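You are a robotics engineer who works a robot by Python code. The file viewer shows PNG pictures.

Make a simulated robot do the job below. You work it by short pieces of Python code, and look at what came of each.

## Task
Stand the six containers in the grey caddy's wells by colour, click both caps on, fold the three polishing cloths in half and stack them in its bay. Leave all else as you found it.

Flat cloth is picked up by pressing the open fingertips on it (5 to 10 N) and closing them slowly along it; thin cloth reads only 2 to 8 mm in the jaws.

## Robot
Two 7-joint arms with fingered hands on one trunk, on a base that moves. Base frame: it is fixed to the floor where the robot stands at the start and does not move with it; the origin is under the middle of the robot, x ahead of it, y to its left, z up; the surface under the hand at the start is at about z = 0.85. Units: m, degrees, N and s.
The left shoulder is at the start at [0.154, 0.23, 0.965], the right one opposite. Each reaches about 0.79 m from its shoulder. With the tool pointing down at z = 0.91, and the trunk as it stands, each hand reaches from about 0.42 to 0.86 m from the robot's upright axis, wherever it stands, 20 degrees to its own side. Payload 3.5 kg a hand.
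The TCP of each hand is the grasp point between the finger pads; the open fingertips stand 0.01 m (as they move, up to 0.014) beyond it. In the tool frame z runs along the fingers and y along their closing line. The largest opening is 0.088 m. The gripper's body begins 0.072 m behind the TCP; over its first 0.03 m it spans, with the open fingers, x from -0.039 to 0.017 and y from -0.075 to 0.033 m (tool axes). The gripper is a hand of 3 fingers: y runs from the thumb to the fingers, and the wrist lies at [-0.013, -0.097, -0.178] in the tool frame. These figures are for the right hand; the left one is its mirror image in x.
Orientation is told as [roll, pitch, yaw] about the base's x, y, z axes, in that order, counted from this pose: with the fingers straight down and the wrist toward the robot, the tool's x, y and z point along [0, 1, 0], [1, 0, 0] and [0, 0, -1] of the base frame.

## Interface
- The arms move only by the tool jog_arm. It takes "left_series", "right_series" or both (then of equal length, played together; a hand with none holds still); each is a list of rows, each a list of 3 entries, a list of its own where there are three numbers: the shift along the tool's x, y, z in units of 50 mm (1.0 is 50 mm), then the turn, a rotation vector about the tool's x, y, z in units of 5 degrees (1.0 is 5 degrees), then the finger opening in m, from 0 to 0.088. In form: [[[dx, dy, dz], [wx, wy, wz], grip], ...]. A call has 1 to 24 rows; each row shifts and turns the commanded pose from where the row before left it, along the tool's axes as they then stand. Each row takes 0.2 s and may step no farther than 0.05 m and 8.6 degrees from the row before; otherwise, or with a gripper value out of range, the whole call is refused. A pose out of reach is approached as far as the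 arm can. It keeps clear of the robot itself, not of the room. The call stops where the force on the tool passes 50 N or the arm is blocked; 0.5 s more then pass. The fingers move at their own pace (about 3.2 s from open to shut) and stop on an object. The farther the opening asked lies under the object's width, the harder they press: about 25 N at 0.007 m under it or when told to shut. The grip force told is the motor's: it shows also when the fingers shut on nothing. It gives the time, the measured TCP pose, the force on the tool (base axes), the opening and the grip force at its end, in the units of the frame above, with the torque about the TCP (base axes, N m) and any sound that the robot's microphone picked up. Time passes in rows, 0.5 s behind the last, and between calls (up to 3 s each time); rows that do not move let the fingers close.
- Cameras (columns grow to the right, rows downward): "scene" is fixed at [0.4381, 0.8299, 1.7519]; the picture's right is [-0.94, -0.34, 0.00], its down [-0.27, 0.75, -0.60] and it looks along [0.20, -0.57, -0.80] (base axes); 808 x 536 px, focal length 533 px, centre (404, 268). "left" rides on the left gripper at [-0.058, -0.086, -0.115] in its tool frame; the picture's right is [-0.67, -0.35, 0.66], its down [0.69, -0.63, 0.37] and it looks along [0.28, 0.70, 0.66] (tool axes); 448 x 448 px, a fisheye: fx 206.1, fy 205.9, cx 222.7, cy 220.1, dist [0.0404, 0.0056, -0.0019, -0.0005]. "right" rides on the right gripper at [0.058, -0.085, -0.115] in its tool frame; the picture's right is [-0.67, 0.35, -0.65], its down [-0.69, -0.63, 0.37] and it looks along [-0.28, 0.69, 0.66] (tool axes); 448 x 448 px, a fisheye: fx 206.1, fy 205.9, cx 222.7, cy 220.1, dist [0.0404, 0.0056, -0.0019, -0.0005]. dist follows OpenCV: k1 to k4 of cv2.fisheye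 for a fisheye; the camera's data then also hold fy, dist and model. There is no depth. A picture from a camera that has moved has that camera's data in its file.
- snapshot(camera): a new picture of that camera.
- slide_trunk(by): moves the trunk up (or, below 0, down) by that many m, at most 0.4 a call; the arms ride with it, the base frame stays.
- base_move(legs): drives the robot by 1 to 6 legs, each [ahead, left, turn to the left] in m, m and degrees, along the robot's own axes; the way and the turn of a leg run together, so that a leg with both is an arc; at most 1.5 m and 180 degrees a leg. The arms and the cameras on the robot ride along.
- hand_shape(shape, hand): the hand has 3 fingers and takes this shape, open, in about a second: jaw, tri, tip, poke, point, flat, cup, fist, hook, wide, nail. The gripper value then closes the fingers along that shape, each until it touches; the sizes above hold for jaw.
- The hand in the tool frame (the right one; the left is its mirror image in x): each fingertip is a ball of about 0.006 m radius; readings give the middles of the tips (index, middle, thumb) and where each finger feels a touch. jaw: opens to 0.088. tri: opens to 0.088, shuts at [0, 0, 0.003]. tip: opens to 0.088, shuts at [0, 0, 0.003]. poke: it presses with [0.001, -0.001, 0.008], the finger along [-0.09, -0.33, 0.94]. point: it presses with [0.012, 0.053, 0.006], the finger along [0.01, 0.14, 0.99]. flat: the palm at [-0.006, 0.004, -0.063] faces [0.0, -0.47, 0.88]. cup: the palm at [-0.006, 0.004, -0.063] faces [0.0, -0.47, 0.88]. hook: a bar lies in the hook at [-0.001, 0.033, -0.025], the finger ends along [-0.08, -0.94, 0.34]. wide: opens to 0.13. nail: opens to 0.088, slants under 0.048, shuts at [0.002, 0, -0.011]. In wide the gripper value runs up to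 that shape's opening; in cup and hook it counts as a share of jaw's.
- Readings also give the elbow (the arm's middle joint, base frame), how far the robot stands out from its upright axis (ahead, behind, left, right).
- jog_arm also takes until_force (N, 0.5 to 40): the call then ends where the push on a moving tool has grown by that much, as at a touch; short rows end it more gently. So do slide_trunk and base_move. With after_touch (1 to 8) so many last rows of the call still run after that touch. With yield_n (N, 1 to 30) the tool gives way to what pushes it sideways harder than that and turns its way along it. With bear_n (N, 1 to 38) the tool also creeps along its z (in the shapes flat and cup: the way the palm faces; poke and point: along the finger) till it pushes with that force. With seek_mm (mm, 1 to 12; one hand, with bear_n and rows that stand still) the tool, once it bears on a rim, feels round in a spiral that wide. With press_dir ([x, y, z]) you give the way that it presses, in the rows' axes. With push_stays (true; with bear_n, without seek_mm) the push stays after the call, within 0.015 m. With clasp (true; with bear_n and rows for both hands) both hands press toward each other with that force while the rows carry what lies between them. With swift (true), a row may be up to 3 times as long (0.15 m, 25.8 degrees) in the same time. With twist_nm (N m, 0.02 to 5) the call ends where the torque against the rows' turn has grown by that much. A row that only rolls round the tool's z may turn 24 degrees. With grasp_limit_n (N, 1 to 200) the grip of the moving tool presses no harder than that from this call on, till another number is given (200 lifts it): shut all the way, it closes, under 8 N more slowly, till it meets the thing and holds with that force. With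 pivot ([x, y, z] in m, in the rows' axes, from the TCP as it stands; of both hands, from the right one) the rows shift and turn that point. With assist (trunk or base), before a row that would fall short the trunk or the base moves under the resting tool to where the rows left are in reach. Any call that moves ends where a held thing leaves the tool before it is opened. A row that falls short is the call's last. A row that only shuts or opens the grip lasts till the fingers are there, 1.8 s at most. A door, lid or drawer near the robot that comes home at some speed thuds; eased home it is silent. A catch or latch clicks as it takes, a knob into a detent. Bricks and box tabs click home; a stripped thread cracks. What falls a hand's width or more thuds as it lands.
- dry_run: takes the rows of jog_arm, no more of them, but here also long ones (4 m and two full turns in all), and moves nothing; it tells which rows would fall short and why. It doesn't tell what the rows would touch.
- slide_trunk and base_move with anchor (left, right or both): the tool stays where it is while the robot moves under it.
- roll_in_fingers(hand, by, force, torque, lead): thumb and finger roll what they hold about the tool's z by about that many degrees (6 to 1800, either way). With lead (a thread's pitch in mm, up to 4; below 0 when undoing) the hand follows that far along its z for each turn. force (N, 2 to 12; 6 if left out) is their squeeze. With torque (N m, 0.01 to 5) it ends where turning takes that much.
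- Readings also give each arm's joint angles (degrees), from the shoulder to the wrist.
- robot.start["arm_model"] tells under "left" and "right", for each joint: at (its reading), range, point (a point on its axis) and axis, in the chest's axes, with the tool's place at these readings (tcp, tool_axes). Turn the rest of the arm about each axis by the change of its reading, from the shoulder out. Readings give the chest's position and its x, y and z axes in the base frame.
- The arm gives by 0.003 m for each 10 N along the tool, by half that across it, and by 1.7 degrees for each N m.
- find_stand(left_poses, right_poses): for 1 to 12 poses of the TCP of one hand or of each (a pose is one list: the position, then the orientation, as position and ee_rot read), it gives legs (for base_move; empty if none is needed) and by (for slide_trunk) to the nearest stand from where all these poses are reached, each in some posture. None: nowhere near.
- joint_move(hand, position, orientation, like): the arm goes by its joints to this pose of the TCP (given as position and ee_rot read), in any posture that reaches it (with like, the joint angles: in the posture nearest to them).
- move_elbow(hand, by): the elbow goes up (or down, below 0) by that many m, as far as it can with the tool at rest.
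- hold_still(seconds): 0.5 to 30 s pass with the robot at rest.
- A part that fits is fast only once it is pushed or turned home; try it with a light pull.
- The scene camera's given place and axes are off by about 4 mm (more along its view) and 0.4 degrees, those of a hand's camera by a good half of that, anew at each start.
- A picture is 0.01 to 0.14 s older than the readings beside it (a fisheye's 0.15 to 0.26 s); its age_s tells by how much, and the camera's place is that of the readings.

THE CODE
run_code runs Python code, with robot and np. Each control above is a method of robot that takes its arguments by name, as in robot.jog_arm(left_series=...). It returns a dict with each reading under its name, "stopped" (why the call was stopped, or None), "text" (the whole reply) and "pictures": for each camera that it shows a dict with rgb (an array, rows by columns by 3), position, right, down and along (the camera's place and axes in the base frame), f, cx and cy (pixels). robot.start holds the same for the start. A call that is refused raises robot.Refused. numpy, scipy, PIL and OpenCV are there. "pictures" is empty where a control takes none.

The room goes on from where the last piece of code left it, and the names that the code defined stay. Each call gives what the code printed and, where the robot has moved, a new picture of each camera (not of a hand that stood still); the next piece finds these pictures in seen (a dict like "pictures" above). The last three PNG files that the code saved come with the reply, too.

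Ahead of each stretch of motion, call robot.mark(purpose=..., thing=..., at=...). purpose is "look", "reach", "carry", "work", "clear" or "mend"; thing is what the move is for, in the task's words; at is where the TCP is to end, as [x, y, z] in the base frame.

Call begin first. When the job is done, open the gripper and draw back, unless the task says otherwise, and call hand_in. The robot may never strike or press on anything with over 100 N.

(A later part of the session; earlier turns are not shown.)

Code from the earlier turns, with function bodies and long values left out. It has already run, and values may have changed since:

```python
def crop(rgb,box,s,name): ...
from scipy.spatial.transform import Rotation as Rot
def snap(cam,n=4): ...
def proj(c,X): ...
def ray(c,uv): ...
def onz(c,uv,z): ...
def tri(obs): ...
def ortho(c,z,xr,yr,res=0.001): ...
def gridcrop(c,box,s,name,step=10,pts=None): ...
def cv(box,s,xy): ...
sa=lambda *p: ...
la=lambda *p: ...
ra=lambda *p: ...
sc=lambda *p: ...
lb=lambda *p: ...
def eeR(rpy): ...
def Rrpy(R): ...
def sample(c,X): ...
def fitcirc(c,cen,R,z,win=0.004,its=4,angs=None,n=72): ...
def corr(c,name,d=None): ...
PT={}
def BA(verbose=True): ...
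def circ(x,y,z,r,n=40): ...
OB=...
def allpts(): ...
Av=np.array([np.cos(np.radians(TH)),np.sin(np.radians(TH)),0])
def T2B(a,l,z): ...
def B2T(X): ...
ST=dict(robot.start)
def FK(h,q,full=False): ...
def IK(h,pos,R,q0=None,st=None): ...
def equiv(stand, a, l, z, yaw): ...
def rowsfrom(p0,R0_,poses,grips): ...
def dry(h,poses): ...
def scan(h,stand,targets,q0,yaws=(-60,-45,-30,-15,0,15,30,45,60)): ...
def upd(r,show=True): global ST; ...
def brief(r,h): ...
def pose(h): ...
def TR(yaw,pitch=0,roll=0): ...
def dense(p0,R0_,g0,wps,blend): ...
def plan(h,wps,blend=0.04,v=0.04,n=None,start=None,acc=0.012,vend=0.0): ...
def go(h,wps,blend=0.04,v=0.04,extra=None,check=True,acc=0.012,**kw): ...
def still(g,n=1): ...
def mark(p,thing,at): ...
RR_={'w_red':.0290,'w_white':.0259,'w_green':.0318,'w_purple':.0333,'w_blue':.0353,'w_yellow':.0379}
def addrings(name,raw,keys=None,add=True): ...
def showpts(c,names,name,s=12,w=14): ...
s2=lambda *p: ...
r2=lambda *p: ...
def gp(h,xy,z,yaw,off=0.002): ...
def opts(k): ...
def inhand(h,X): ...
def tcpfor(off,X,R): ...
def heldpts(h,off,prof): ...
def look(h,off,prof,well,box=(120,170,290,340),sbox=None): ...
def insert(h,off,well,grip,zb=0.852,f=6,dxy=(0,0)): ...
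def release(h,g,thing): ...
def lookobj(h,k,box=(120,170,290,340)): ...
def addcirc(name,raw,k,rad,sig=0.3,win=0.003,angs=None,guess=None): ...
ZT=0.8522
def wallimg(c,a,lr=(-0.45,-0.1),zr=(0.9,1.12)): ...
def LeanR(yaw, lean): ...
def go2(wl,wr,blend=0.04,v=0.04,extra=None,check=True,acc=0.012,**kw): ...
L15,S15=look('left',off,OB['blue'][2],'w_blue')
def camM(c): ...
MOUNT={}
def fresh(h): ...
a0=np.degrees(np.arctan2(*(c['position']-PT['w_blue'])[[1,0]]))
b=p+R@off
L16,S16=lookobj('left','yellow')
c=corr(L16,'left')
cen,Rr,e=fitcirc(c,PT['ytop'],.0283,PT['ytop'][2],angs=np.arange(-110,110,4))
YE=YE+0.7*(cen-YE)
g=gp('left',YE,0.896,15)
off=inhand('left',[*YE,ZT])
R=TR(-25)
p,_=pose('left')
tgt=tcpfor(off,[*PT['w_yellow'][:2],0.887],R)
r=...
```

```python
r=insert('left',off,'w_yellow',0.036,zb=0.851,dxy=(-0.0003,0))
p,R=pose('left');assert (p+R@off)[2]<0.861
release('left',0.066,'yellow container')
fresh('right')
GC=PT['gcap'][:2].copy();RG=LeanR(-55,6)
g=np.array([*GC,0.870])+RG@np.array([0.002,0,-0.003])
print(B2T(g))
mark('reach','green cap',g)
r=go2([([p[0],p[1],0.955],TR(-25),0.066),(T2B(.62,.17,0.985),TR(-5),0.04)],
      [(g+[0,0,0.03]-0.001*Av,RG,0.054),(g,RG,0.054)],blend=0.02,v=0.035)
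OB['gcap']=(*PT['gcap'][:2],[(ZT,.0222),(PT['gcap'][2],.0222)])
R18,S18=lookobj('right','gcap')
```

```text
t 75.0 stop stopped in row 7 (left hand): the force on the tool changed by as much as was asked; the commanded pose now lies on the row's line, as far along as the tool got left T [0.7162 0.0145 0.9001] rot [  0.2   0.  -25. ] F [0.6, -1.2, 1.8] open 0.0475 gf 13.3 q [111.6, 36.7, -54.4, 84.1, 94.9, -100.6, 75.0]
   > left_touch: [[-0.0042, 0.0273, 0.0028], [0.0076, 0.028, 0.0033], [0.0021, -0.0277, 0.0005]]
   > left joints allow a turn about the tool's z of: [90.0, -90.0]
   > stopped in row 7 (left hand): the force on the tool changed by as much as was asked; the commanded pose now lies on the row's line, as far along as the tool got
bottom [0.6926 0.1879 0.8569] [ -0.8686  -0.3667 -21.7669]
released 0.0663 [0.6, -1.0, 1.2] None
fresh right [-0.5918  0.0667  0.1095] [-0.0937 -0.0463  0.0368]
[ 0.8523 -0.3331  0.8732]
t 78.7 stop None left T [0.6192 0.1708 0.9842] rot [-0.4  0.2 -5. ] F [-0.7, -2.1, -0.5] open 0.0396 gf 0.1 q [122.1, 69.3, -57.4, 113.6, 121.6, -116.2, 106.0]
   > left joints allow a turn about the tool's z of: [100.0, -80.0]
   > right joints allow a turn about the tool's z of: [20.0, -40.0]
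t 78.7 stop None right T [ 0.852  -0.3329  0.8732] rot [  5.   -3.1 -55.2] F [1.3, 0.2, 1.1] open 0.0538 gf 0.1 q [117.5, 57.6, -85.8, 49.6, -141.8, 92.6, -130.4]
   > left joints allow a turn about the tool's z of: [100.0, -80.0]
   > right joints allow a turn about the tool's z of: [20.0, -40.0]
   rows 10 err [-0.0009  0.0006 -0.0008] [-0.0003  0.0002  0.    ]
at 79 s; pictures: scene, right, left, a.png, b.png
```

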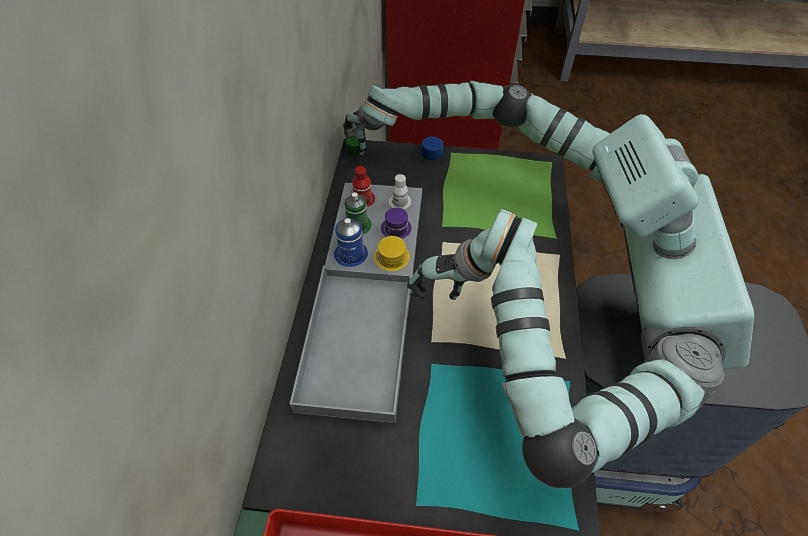

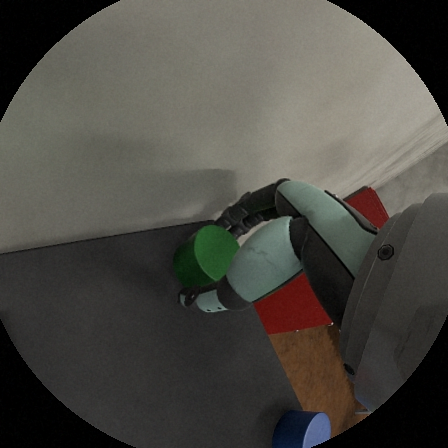

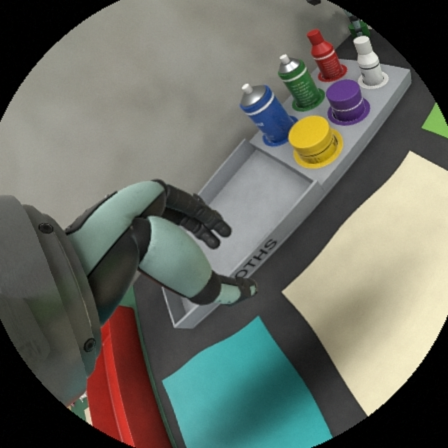

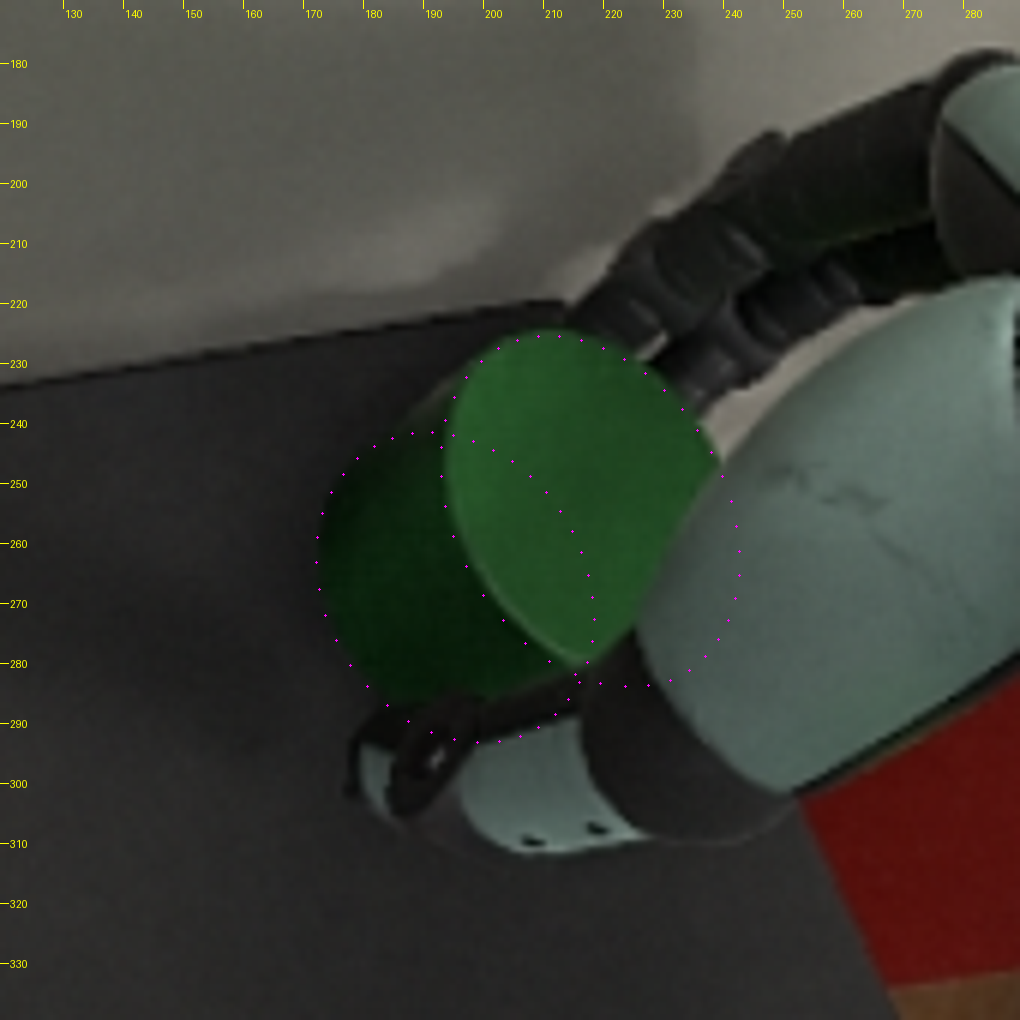

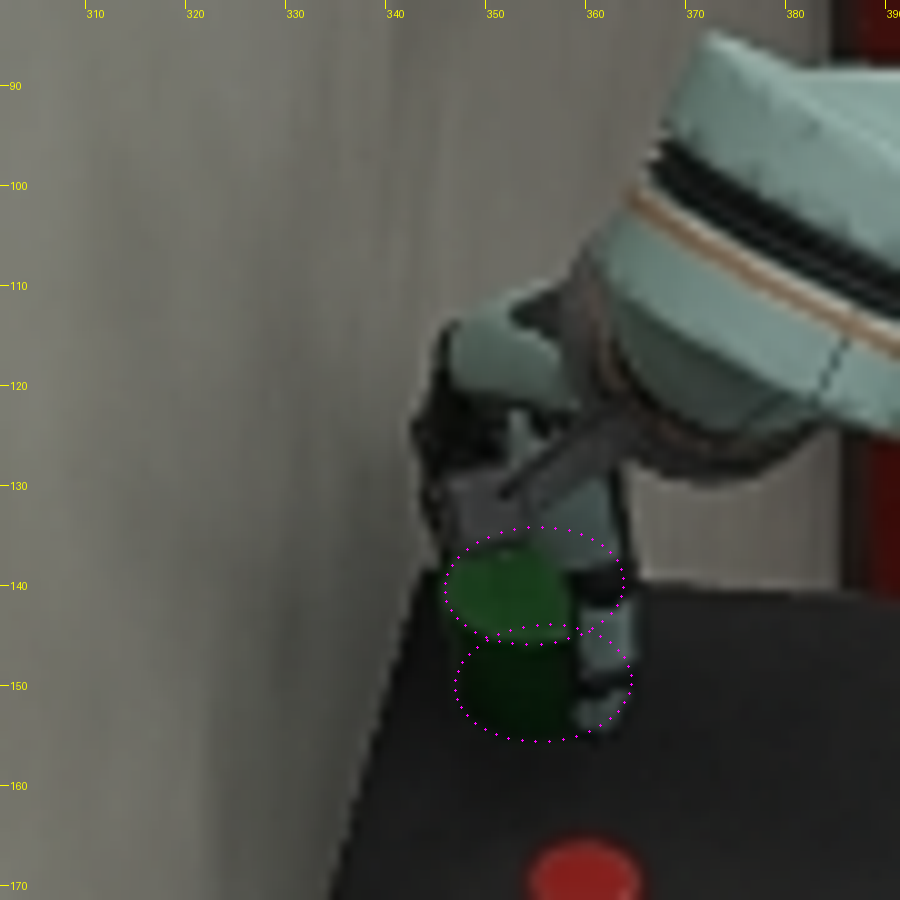

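```python
r=upd(robot.jog_arm(right_series=still(0.028),grasp_limit_n=14),False);brief(r,'right')
R19,S19=lookobj('right','gcap')
L19=snap('left',6);lc=corr(L19,'left');s=corr(S19,'scene')
dz=0.0047
OB['green2']=(*PT['w_green'][:2],[(.944+dz,.0222),(.966+dz,.006)]);OB['blue2']=(*PT['w_blue'][:2],[(.954+dz,.0258),(.9753+dz,.006)])
X=np.concatenate([opts('green2'),opts('blue2')])
gridcrop(lc,(230,45,320,125),11,'b.png',pts=proj(lc,X));gridcrop(s,(325,185,385,255),14,'c.png',pts=proj(s,X))
```

```text
t 79.7 stop None right T [ 0.852  -0.3328  0.8732] rot [  5.   -3.1 -55.2] F [1.3, 0.2, 1.1] open 0.038 gf 13.8 q [117.5, 57.6, -85.8, 49.6, -141.8, 92.6, -130.4]
   > right_touch: [[0.0052, 0.022, 0.0032], [-0.0077, 0.0224, 0.0027], [-0.0002, -0.0202, 0.0021]]
   > right joints allow a turn about the tool's z of: [20.0, -40.0]
at 80 s; pictures: scene, right, a.png, b.png, c.png
```

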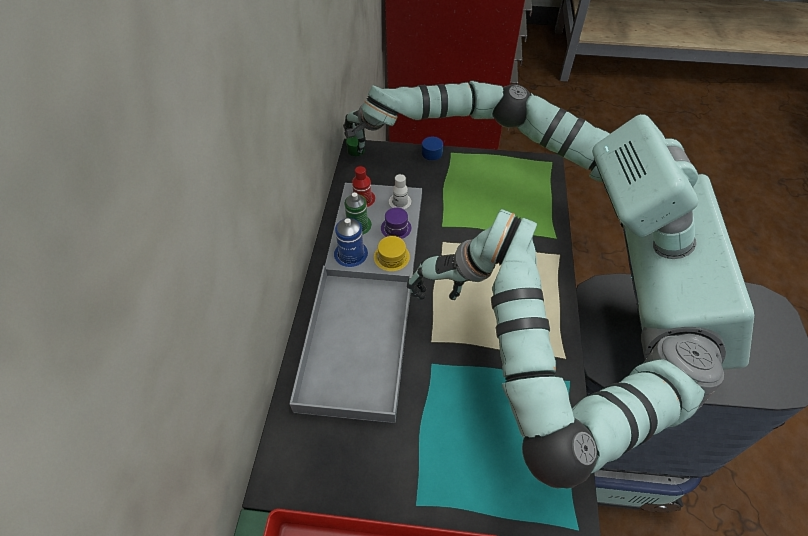

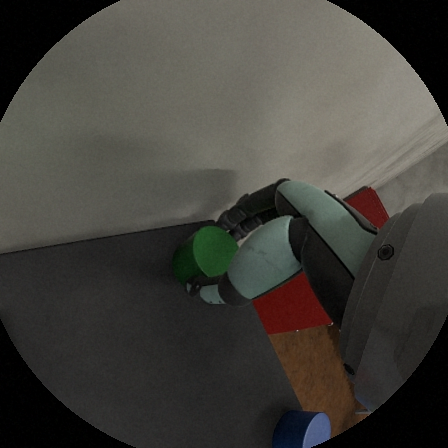

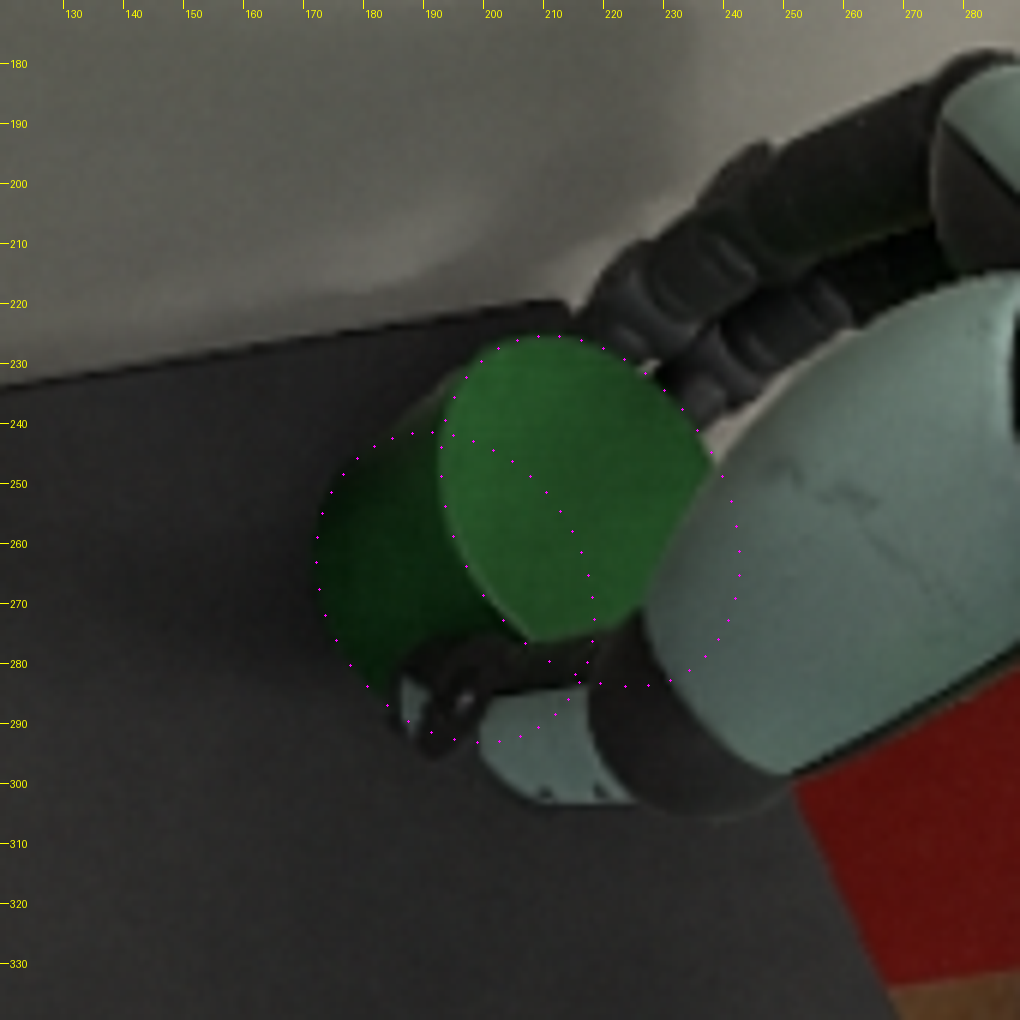

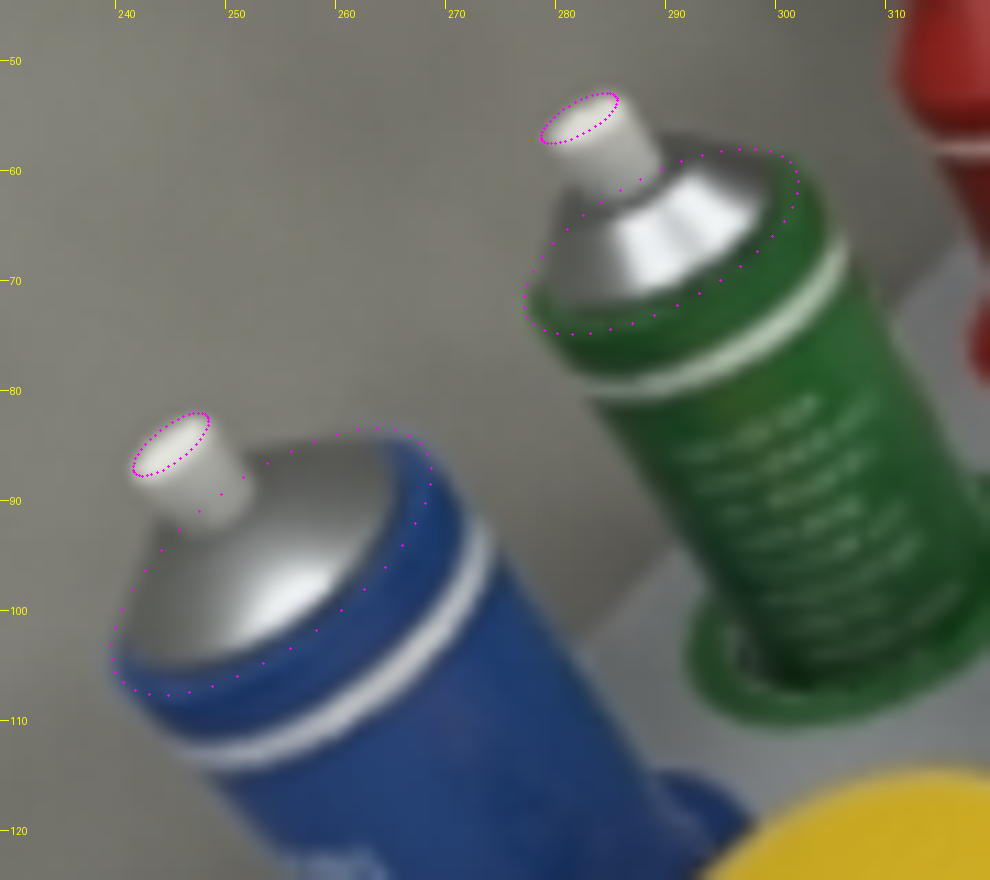

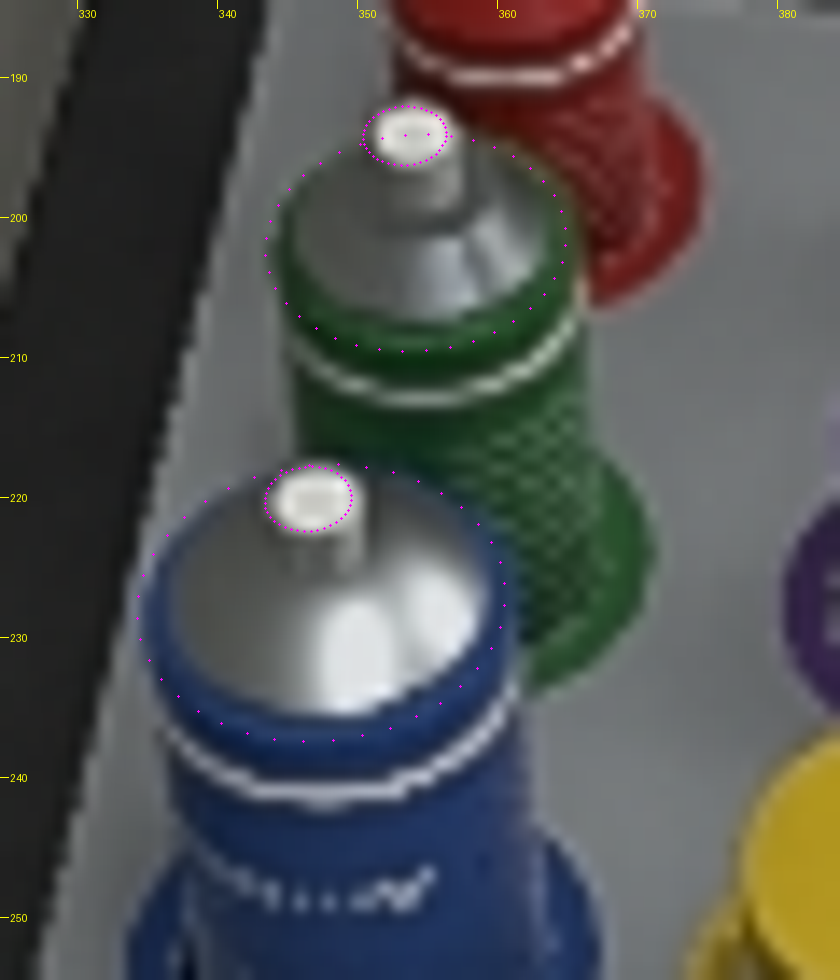

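```python
GN,e=tri([(lc,cv((230,45),11,(583,118))),(s,cv((325,185),14,(412,135)))]);print(GN,e,GN-PT['w_green'])
BN,e=tri([(lc,cv((230,45),11,(173,447))),(s,cv((325,185),14,(314,499)))]);print(BN,e,BN-PT['w_blue'])
p,Rg=pose('right')
off=inhand('right',[*GC,ZT]);axis=Rg.T@np.array([0,0,1.]);print(off,axis)
def yawed(R,d): return Rot.from_euler('z',d,degrees=True).as_matrix()@R
R=yawed(Rg,25)
tgt=tcpfor(off,[*GN[:2],0.977],R)
mark('carry','green cap',tgt-[0,0,0.028])
r=go('right',[(p+[0,0,0.04]-0.006*Av,Rg,0.028),(T2B(.815,-.25,1.012),yawed(Rg,8),0.028),(tgt+[0,0,0.014],R,0.028),(tgt,R,0.028)],blend=[0.02,0.04,0.012],v=0.04)
def cappts(off,axis,rad,H):
    p,R=pose('right');b=p+R@off;ax=R@axis;u=np.cross(ax,[1,0,0]);u/=np.linalg.norm(u);v=np.cross(ax,u)
    a=np.linspace(0,2*np.pi,48,endpoint=False)[:,None];C=rad*(np.cos(a)*u+np.sin(a)*v)
    print('cap bottom',b,'axis',ax);return np.concatenate([b+C,b+ax*H+C])
def lookcap(off,axis,rad,H,N,zs):
    fresh('right')
    X=np.concatenate([cappts(off,axis,rad,H),circ(N[0],N[1],zs,rad,30)])
    out=[]
    for cam,nm,w,sc_ in(('right','a.png',65,7.5),('left','b.png',40,11),('scene','c.png',32,14)):
        raw=snap(cam,5);c=corr(raw,cam);u,v=proj(c,N)[0].astype(int);gridcrop(c,(u-w,v-w,u+w,v+w),sc_,nm,pts=proj(c,X));out.append(raw);print(cam,u-w,v-w)
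    return out
V20=lookcap(off,axis,.0222,PT['gcap'][2]-ZT,GN,.9487)
```

```text
[0.795  0.1313 0.9709] [array([ 0. , -0.1]), array([-0. ,  0.1])] [-0.001  -0.0002  0.0922]
[0.7761 0.2089 0.98  ] [array([ 0. , -0.1]), array([-0. ,  0.1])] [-0.0008 -0.      0.1013]
[-0.0036 -0.0005  0.0208] [ 0.087   0.0541 -0.9947]
t 83.3 stop None right T [ 0.8032 -0.0599  0.9967] rot [  4.7  -3.4 -30.3] F [0.0, -0.4, 1.2] open 0.037 gf 12.6 q [136.6, 41.6, -85.3, 59.0, -138.9, 106.6, -137.4]
   > right_touch: [[0.0041, 0.0221, 0.0031], [-0.0078, 0.0222, 0.0032], [-0.0003, -0.0214, 0.0024]]
   > right joints allow a turn about the tool's z of: [30.0, -40.0]
   rows 13 err [-0.0007  0.0009 -0.0013]
fresh right [-0.502   0.1107  0.0804] [-0.0767 -0.0138  0.0161]
cap bottom [0.7939 0.1321 0.9758] axis [-0.0034  0.0078  1.    ]
right 129 203
left 242 14
scene 321 162
at 83 s; pictures: scene, right, a.png, b.png, c.png
```

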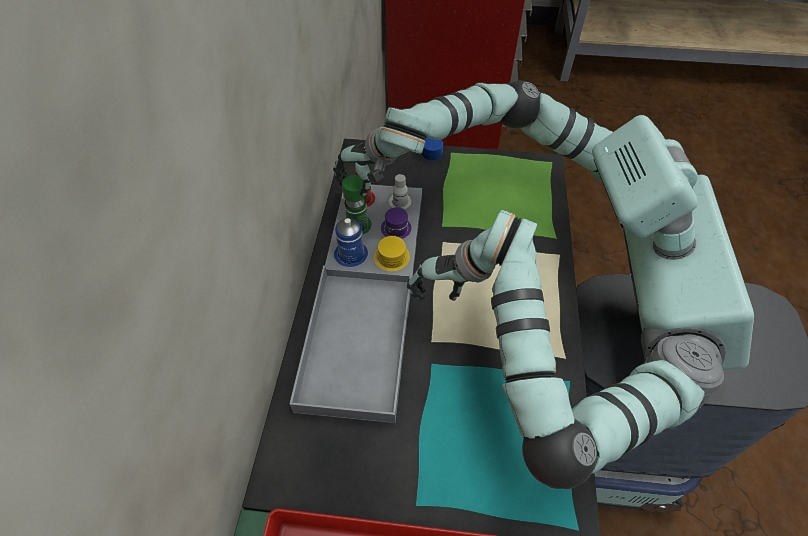

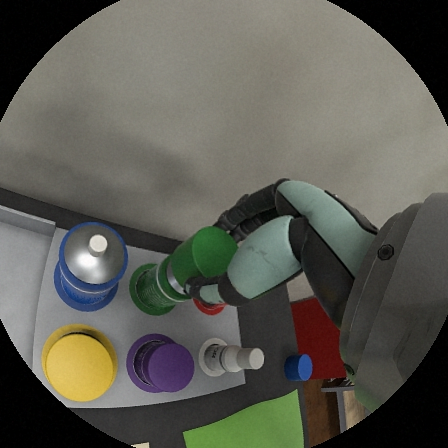

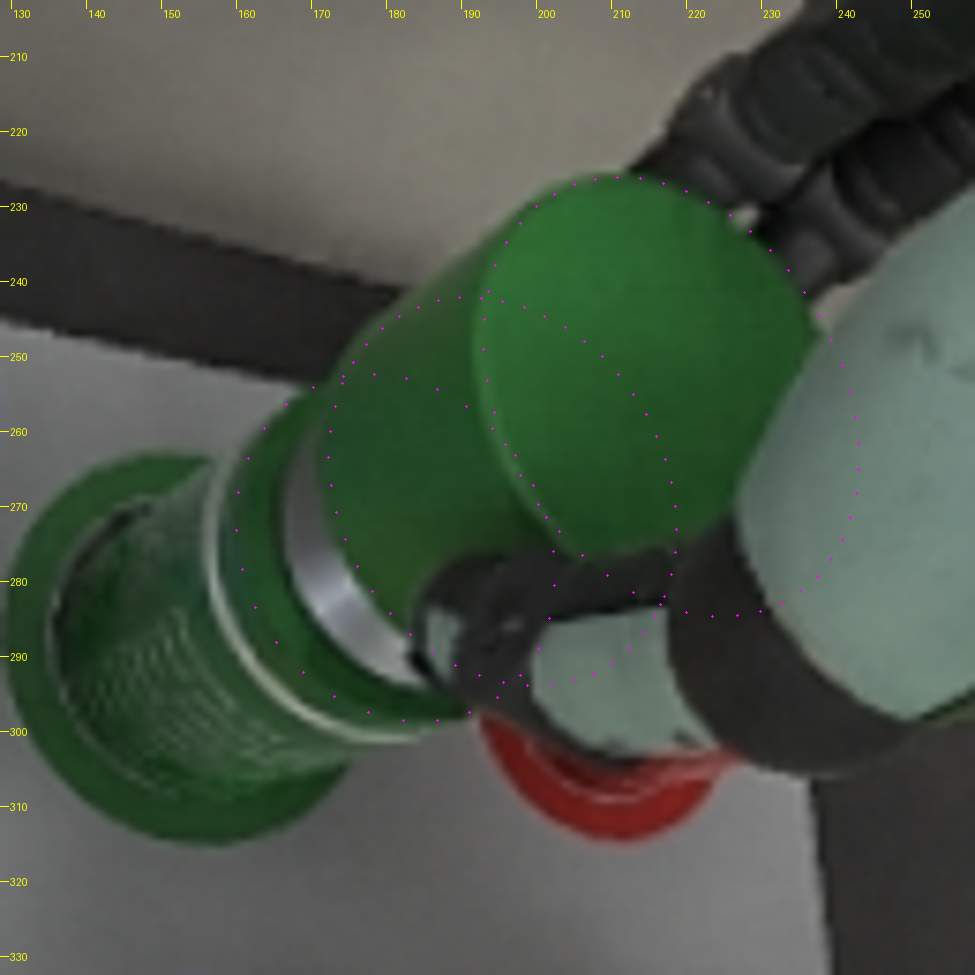

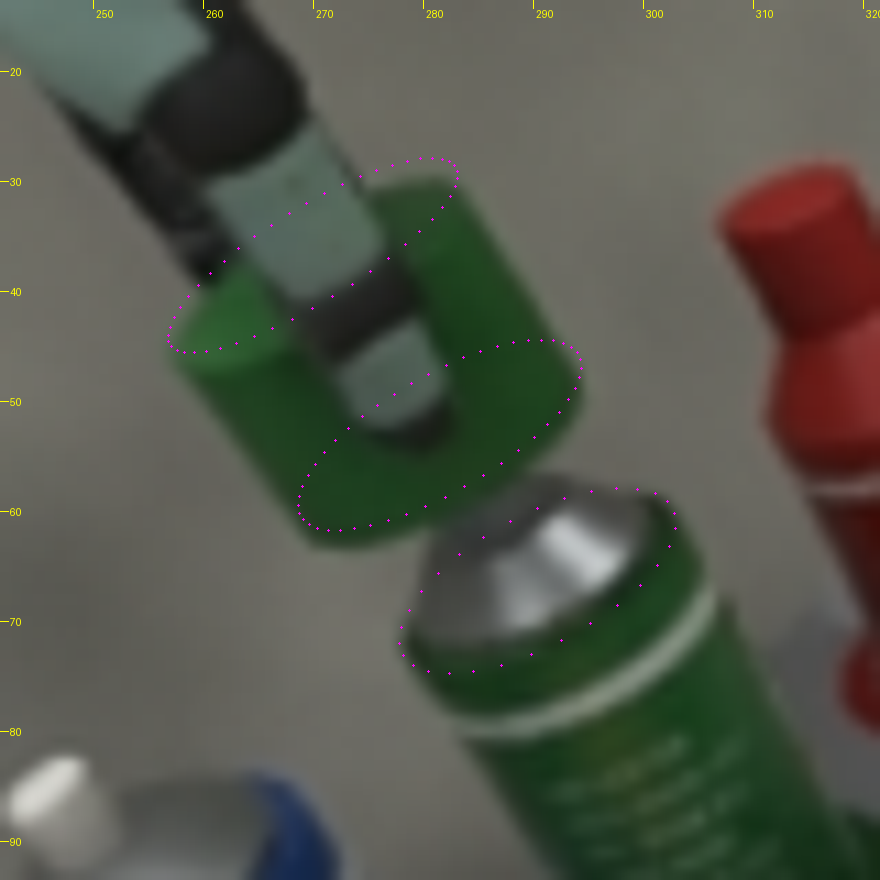

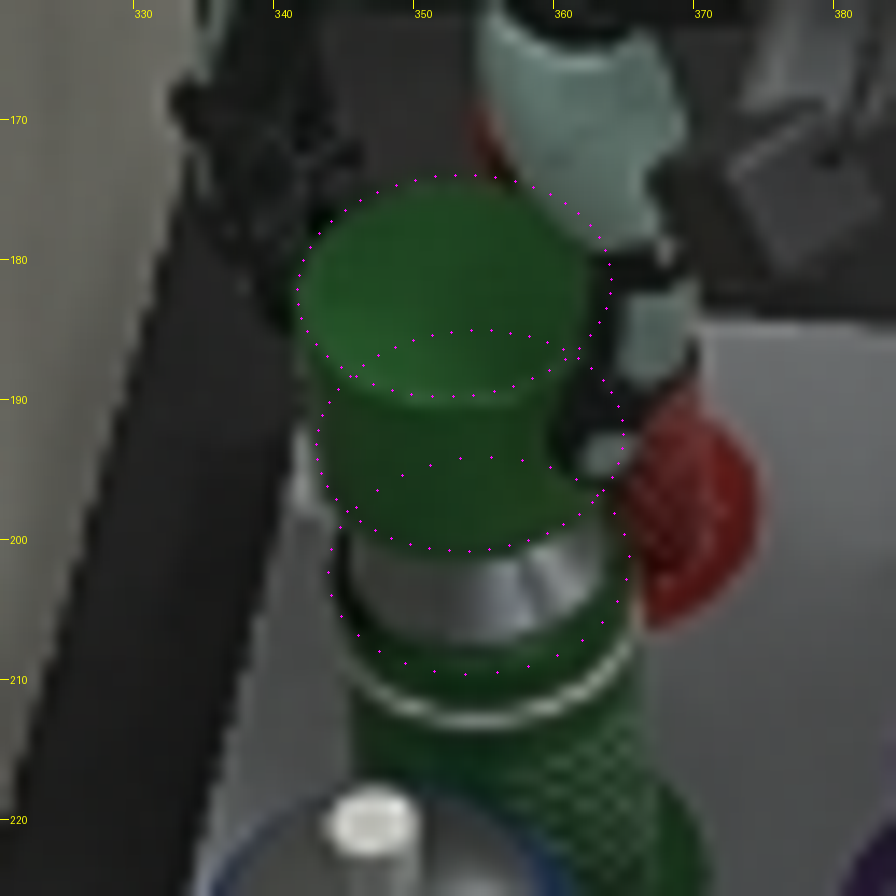

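```python
p,R0g=pose('right');R=yawed(Rg,25)
xy=GN[:2]+[0.0002,-0.0003]
mark('work','green cap',tcpfor(off,[*xy,0.949],R))
poses=[(tcpfor(off,[*xy,z],R),R) for z in (0.971,0.965,0.960,0.956,0.953,0.950,0.947,0.944)]
rows=rowsfrom(p,R0g,poses,[0.028]*len(poses))
r=upd(robot.jog_arm(right_series=rows,until_force=8,grasp_limit_n=22),False);brief(r,'right')
V21=lookcap(off,axis,.0222,PT['gcap'][2]-ZT,GN,.9487)
```

```text
t 85.6 stop stopped in row 8 (right hand): the force on the tool changed by as much as was asked; the commanded pose now lies on the row's line, as far along as the tool got right T [ 0.804  -0.062   0.9722] rot [  5.1  -3.  -29.8] F [0.9, 0.1, 0.8] open 0.0347 gf 21.6 q [133.9, 43.1, -84.9, 62.8, -139.0, 104.2, -134.0]
   > right_touch: [[0.0052, 0.0219, 0.0027], [-0.0074, 0.0217, 0.003], [-0.0001, -0.0213, 0.003]]
   > right joints allow a turn about the tool's z of: [40.0, -50.0]
   > stopped in row 8 (right hand): the force on the tool changed by as much as was asked; the commanded pose now lies on the row's line, as far along as the tool got
fresh right [-0.1752  0.0211  0.1077] [-0.1076 -0.0657  0.0394]
cap bottom [0.7954 0.1303 0.9513] axis [ 0.0006 -0.      1.    ]
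right 144 194
left 242 14
scene 321 162
at 86 s; pictures: scene, right, a.png, b.png, c.png
```

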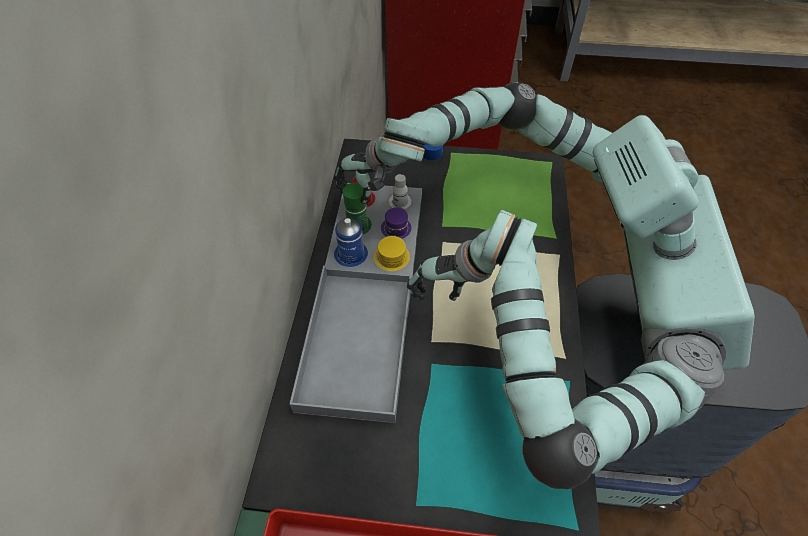

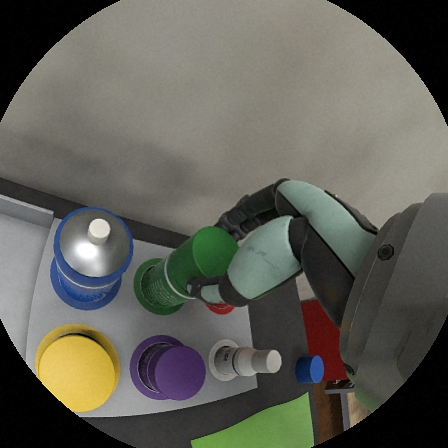

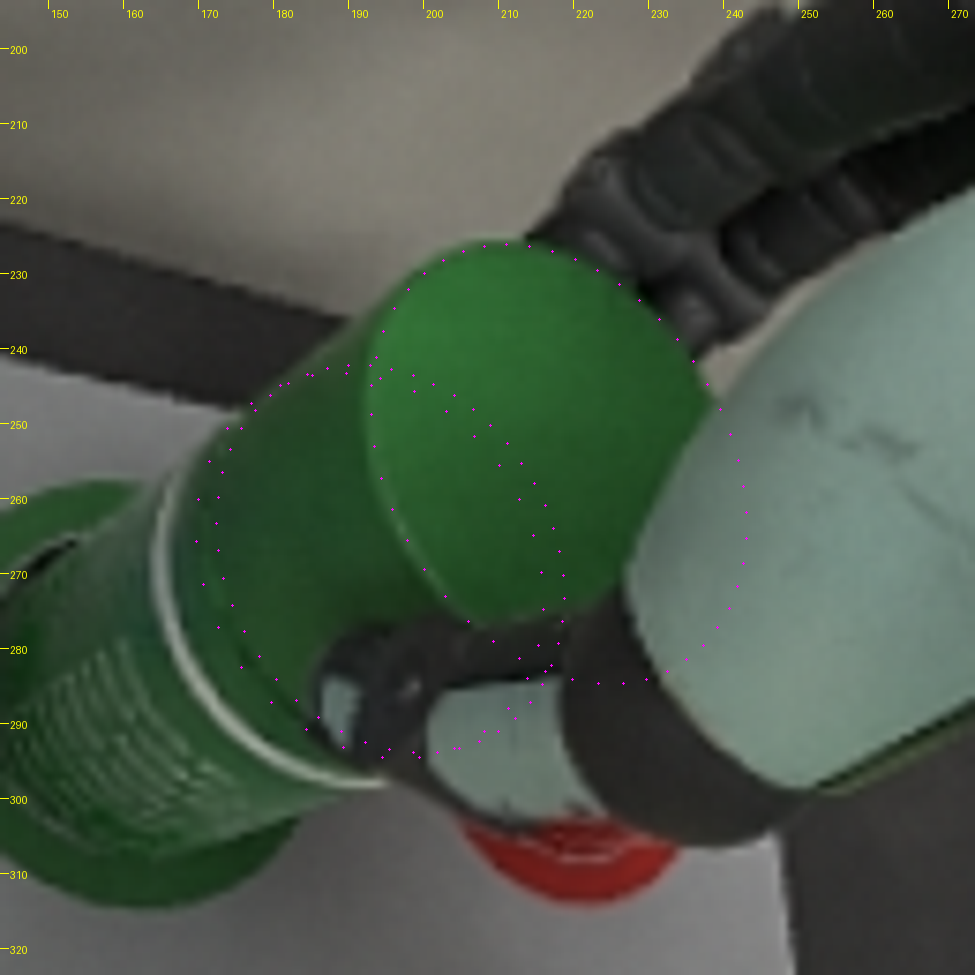

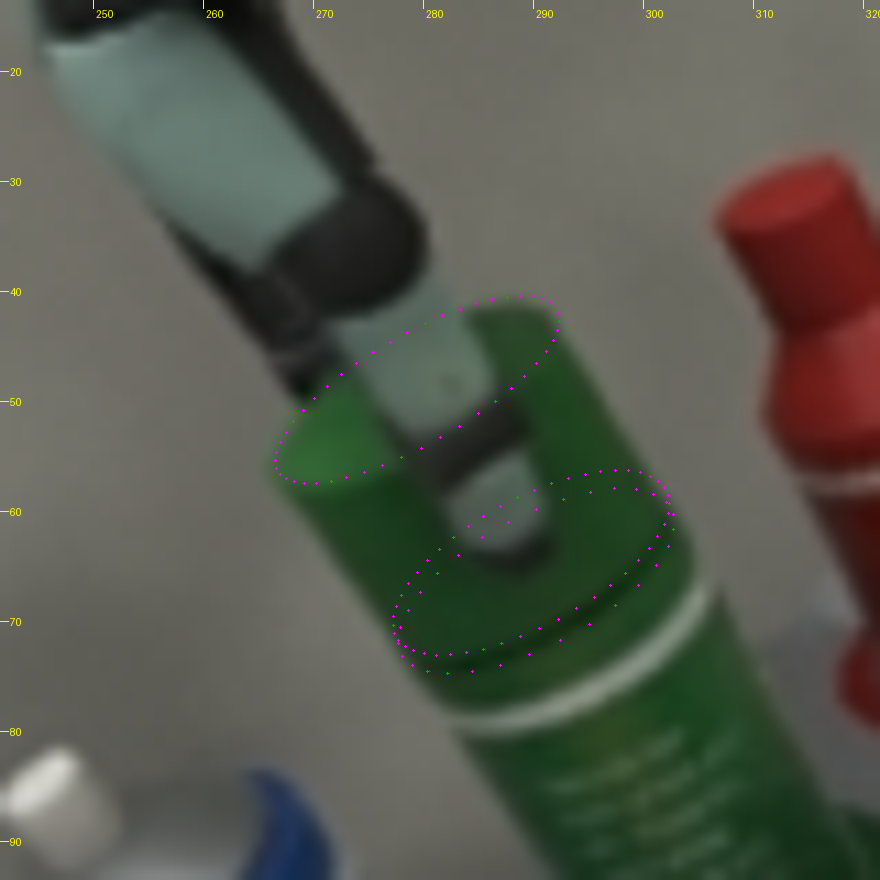

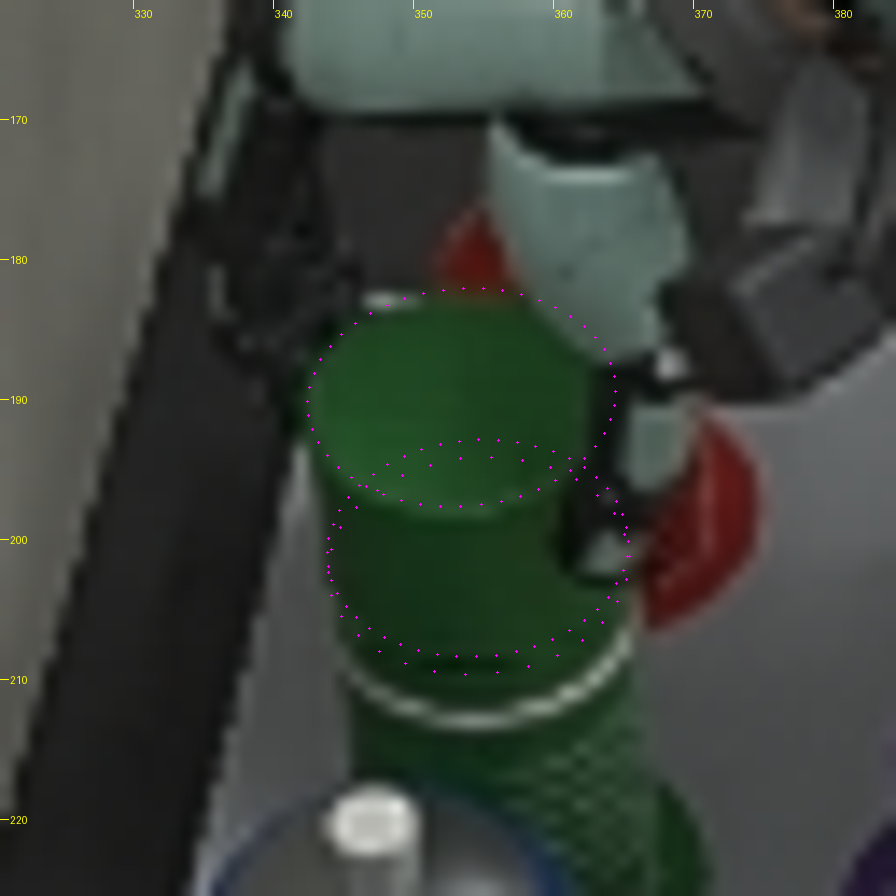

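```python
r=upd(robot.jog_arm(right_series=still(0.028,8),bear_n=30,press_dir=(-axis).tolist()),False);brief(r,'right');print(r['text'][-600:])
V22=lookcap(off,axis,.0222,PT['gcap'][2]-ZT,GN,.9487)
```

```text
t 87.4 stop None right T [ 0.802  -0.0621  0.9662] rot [  5.5  -3.7 -29.8] F [-0.2, -2.2, 27.8] open 0.0363 gf 21.8 q [132.8, 43.5, -84.9, 64.2, -139.6, 103.1, -132.2]
   > right_touch: [[0.0049, 0.0233, 0.0038], [-0.0072, 0.0226, 0.0031], [0.0012, -0.0197, 0.002]]
   > right joints allow a turn about the tool's z of: [40.0, -50.0]
   > heard: snap
0.026, 0.0034], [-0.0087, 0.026, 0.0028], [0.0015, -0.024, 0.0026]]
right_touch: [[0.0049, 0.0233, 0.0038], [-0.0072, 0.0226, 0.0031], [0.0012, -0.0197, 0.002]]
right_joint angles: [132.8, 43.5, -84.9, 64.2, -139.6, 103.1, -132.2]
right_elbow: [0.532, -0.108, 1.085]
right joints allow a turn about the tool's z of: [40.0, -50.0]
trunk travel left (down, up): [-0.059, 0.396]
robot x, y, heading: [0.0491, 0.0605, 13.7]
stands out: [0.78, 0.25, 0.48, 0.35]
chest position: [0.1396, 0.0813, 0.9586]
chest axes: [[0.8914, 0.2153, -0.3988], [-0.235, 0.972, -0.0007], [0.3875, 0.0943, 0.917]]
heard: snap
fresh right [-0.2953  0.1867 -0.1087] [-0.1015 -0.0015  0.0423]
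cap bottom [0.7937 0.13   0.9451] axis [-0.012  -0.0038  0.9999]
right 149 188
left 242 15
scene 321 162
at 87 s; pictures: scene, right, a.png, b.png, c.png
```

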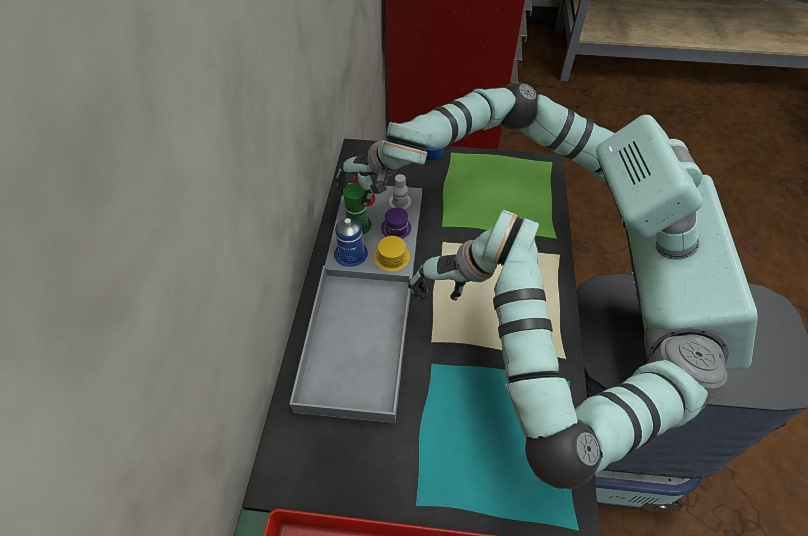

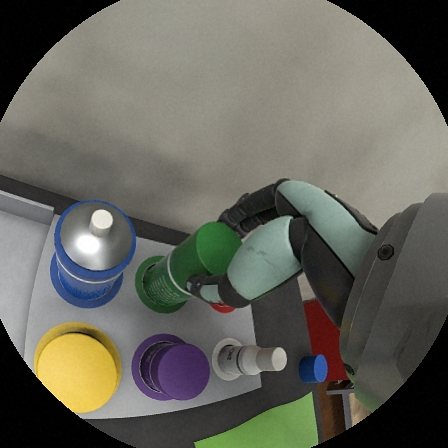

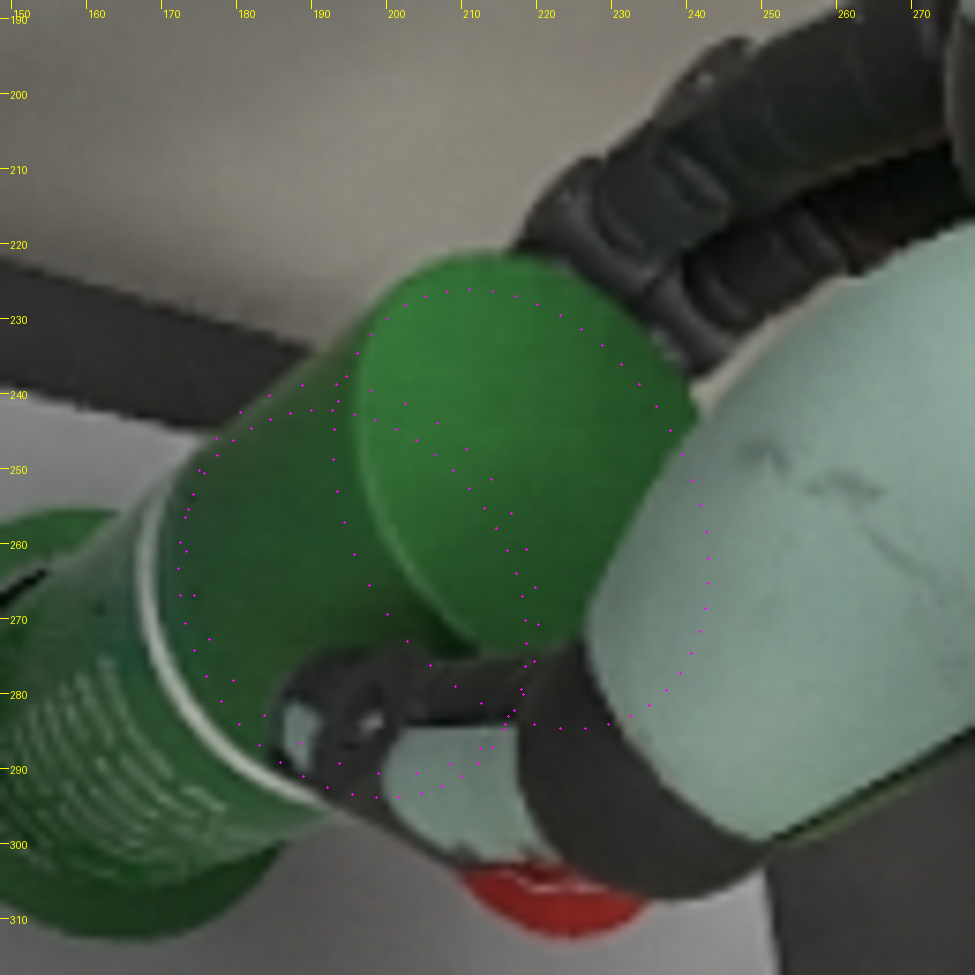

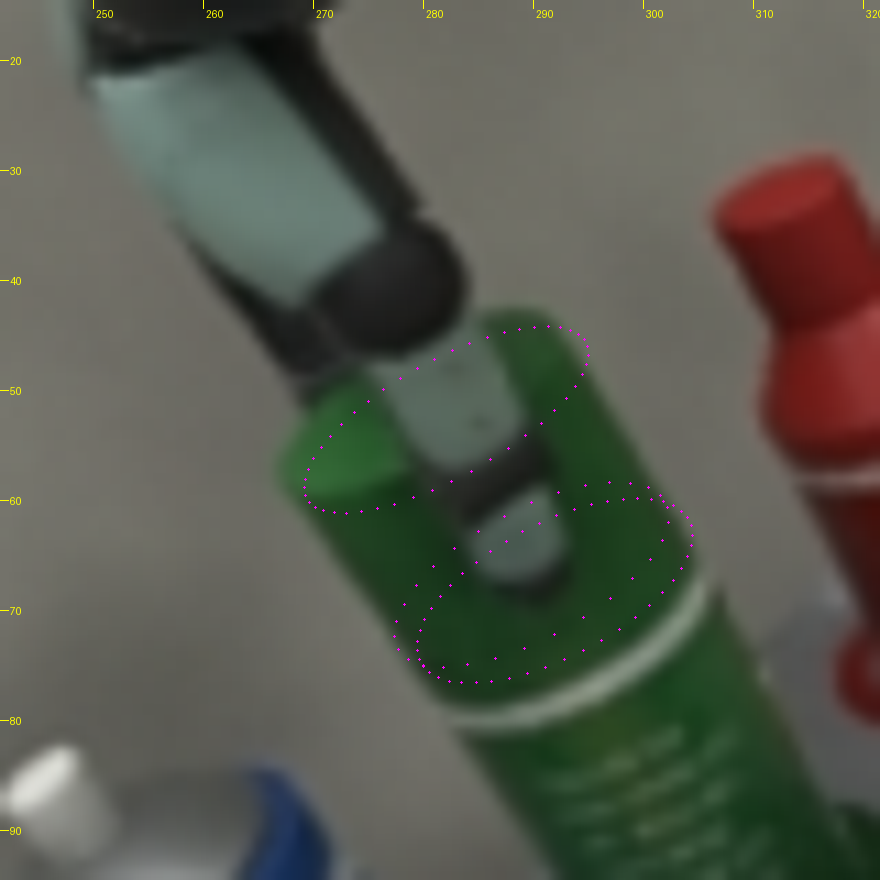

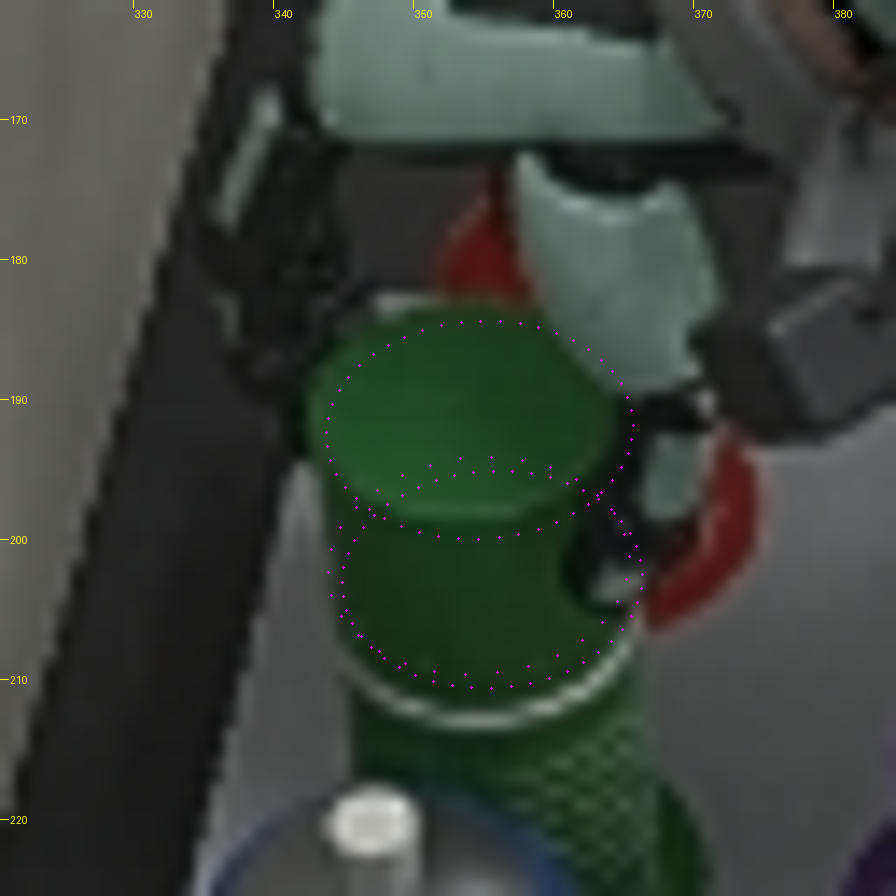

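```python
def shift(h,d,g,n=1):
    p,R=pose(h);return [[(R.T@np.array(d)/n/0.05).tolist(),[0,0,0],g] for _ in range(n)]
r=upd(robot.jog_arm(right_series=shift('right',[0,0,0.008],0.028,3)),False);brief(r,'right')
V23=lookcap(off,axis,.0222,PT['gcap'][2]-ZT,GN,.9487)
```

```text
t 88.3 stop None right T [ 0.8034 -0.0616  0.9675] rot [  5.3  -3.3 -29.8] F [-1.1, -1.4, 10.5] open 0.036 gf 22.2 q [133.3, 43.3, -85.1, 63.6, -139.1, 103.5, -132.8]
   > right_touch: [[0.0048, 0.0224, 0.0034], [-0.0071, 0.0229, 0.0028], [0.0006, -0.0211, 0.0019]]
   > right joints allow a turn about the tool's z of: [40.0, -50.0]
fresh right [-0.1297 -0.0088  0.1234] [-0.1016 -0.0705 -0.0164]
cap bottom [0.7949 0.1306 0.9466] axis [-0.0055 -0.002   1.    ]
right 148 191
left 242 15
scene 321 162
at 88 s; pictures: scene, a.png, b.png, c.png
```

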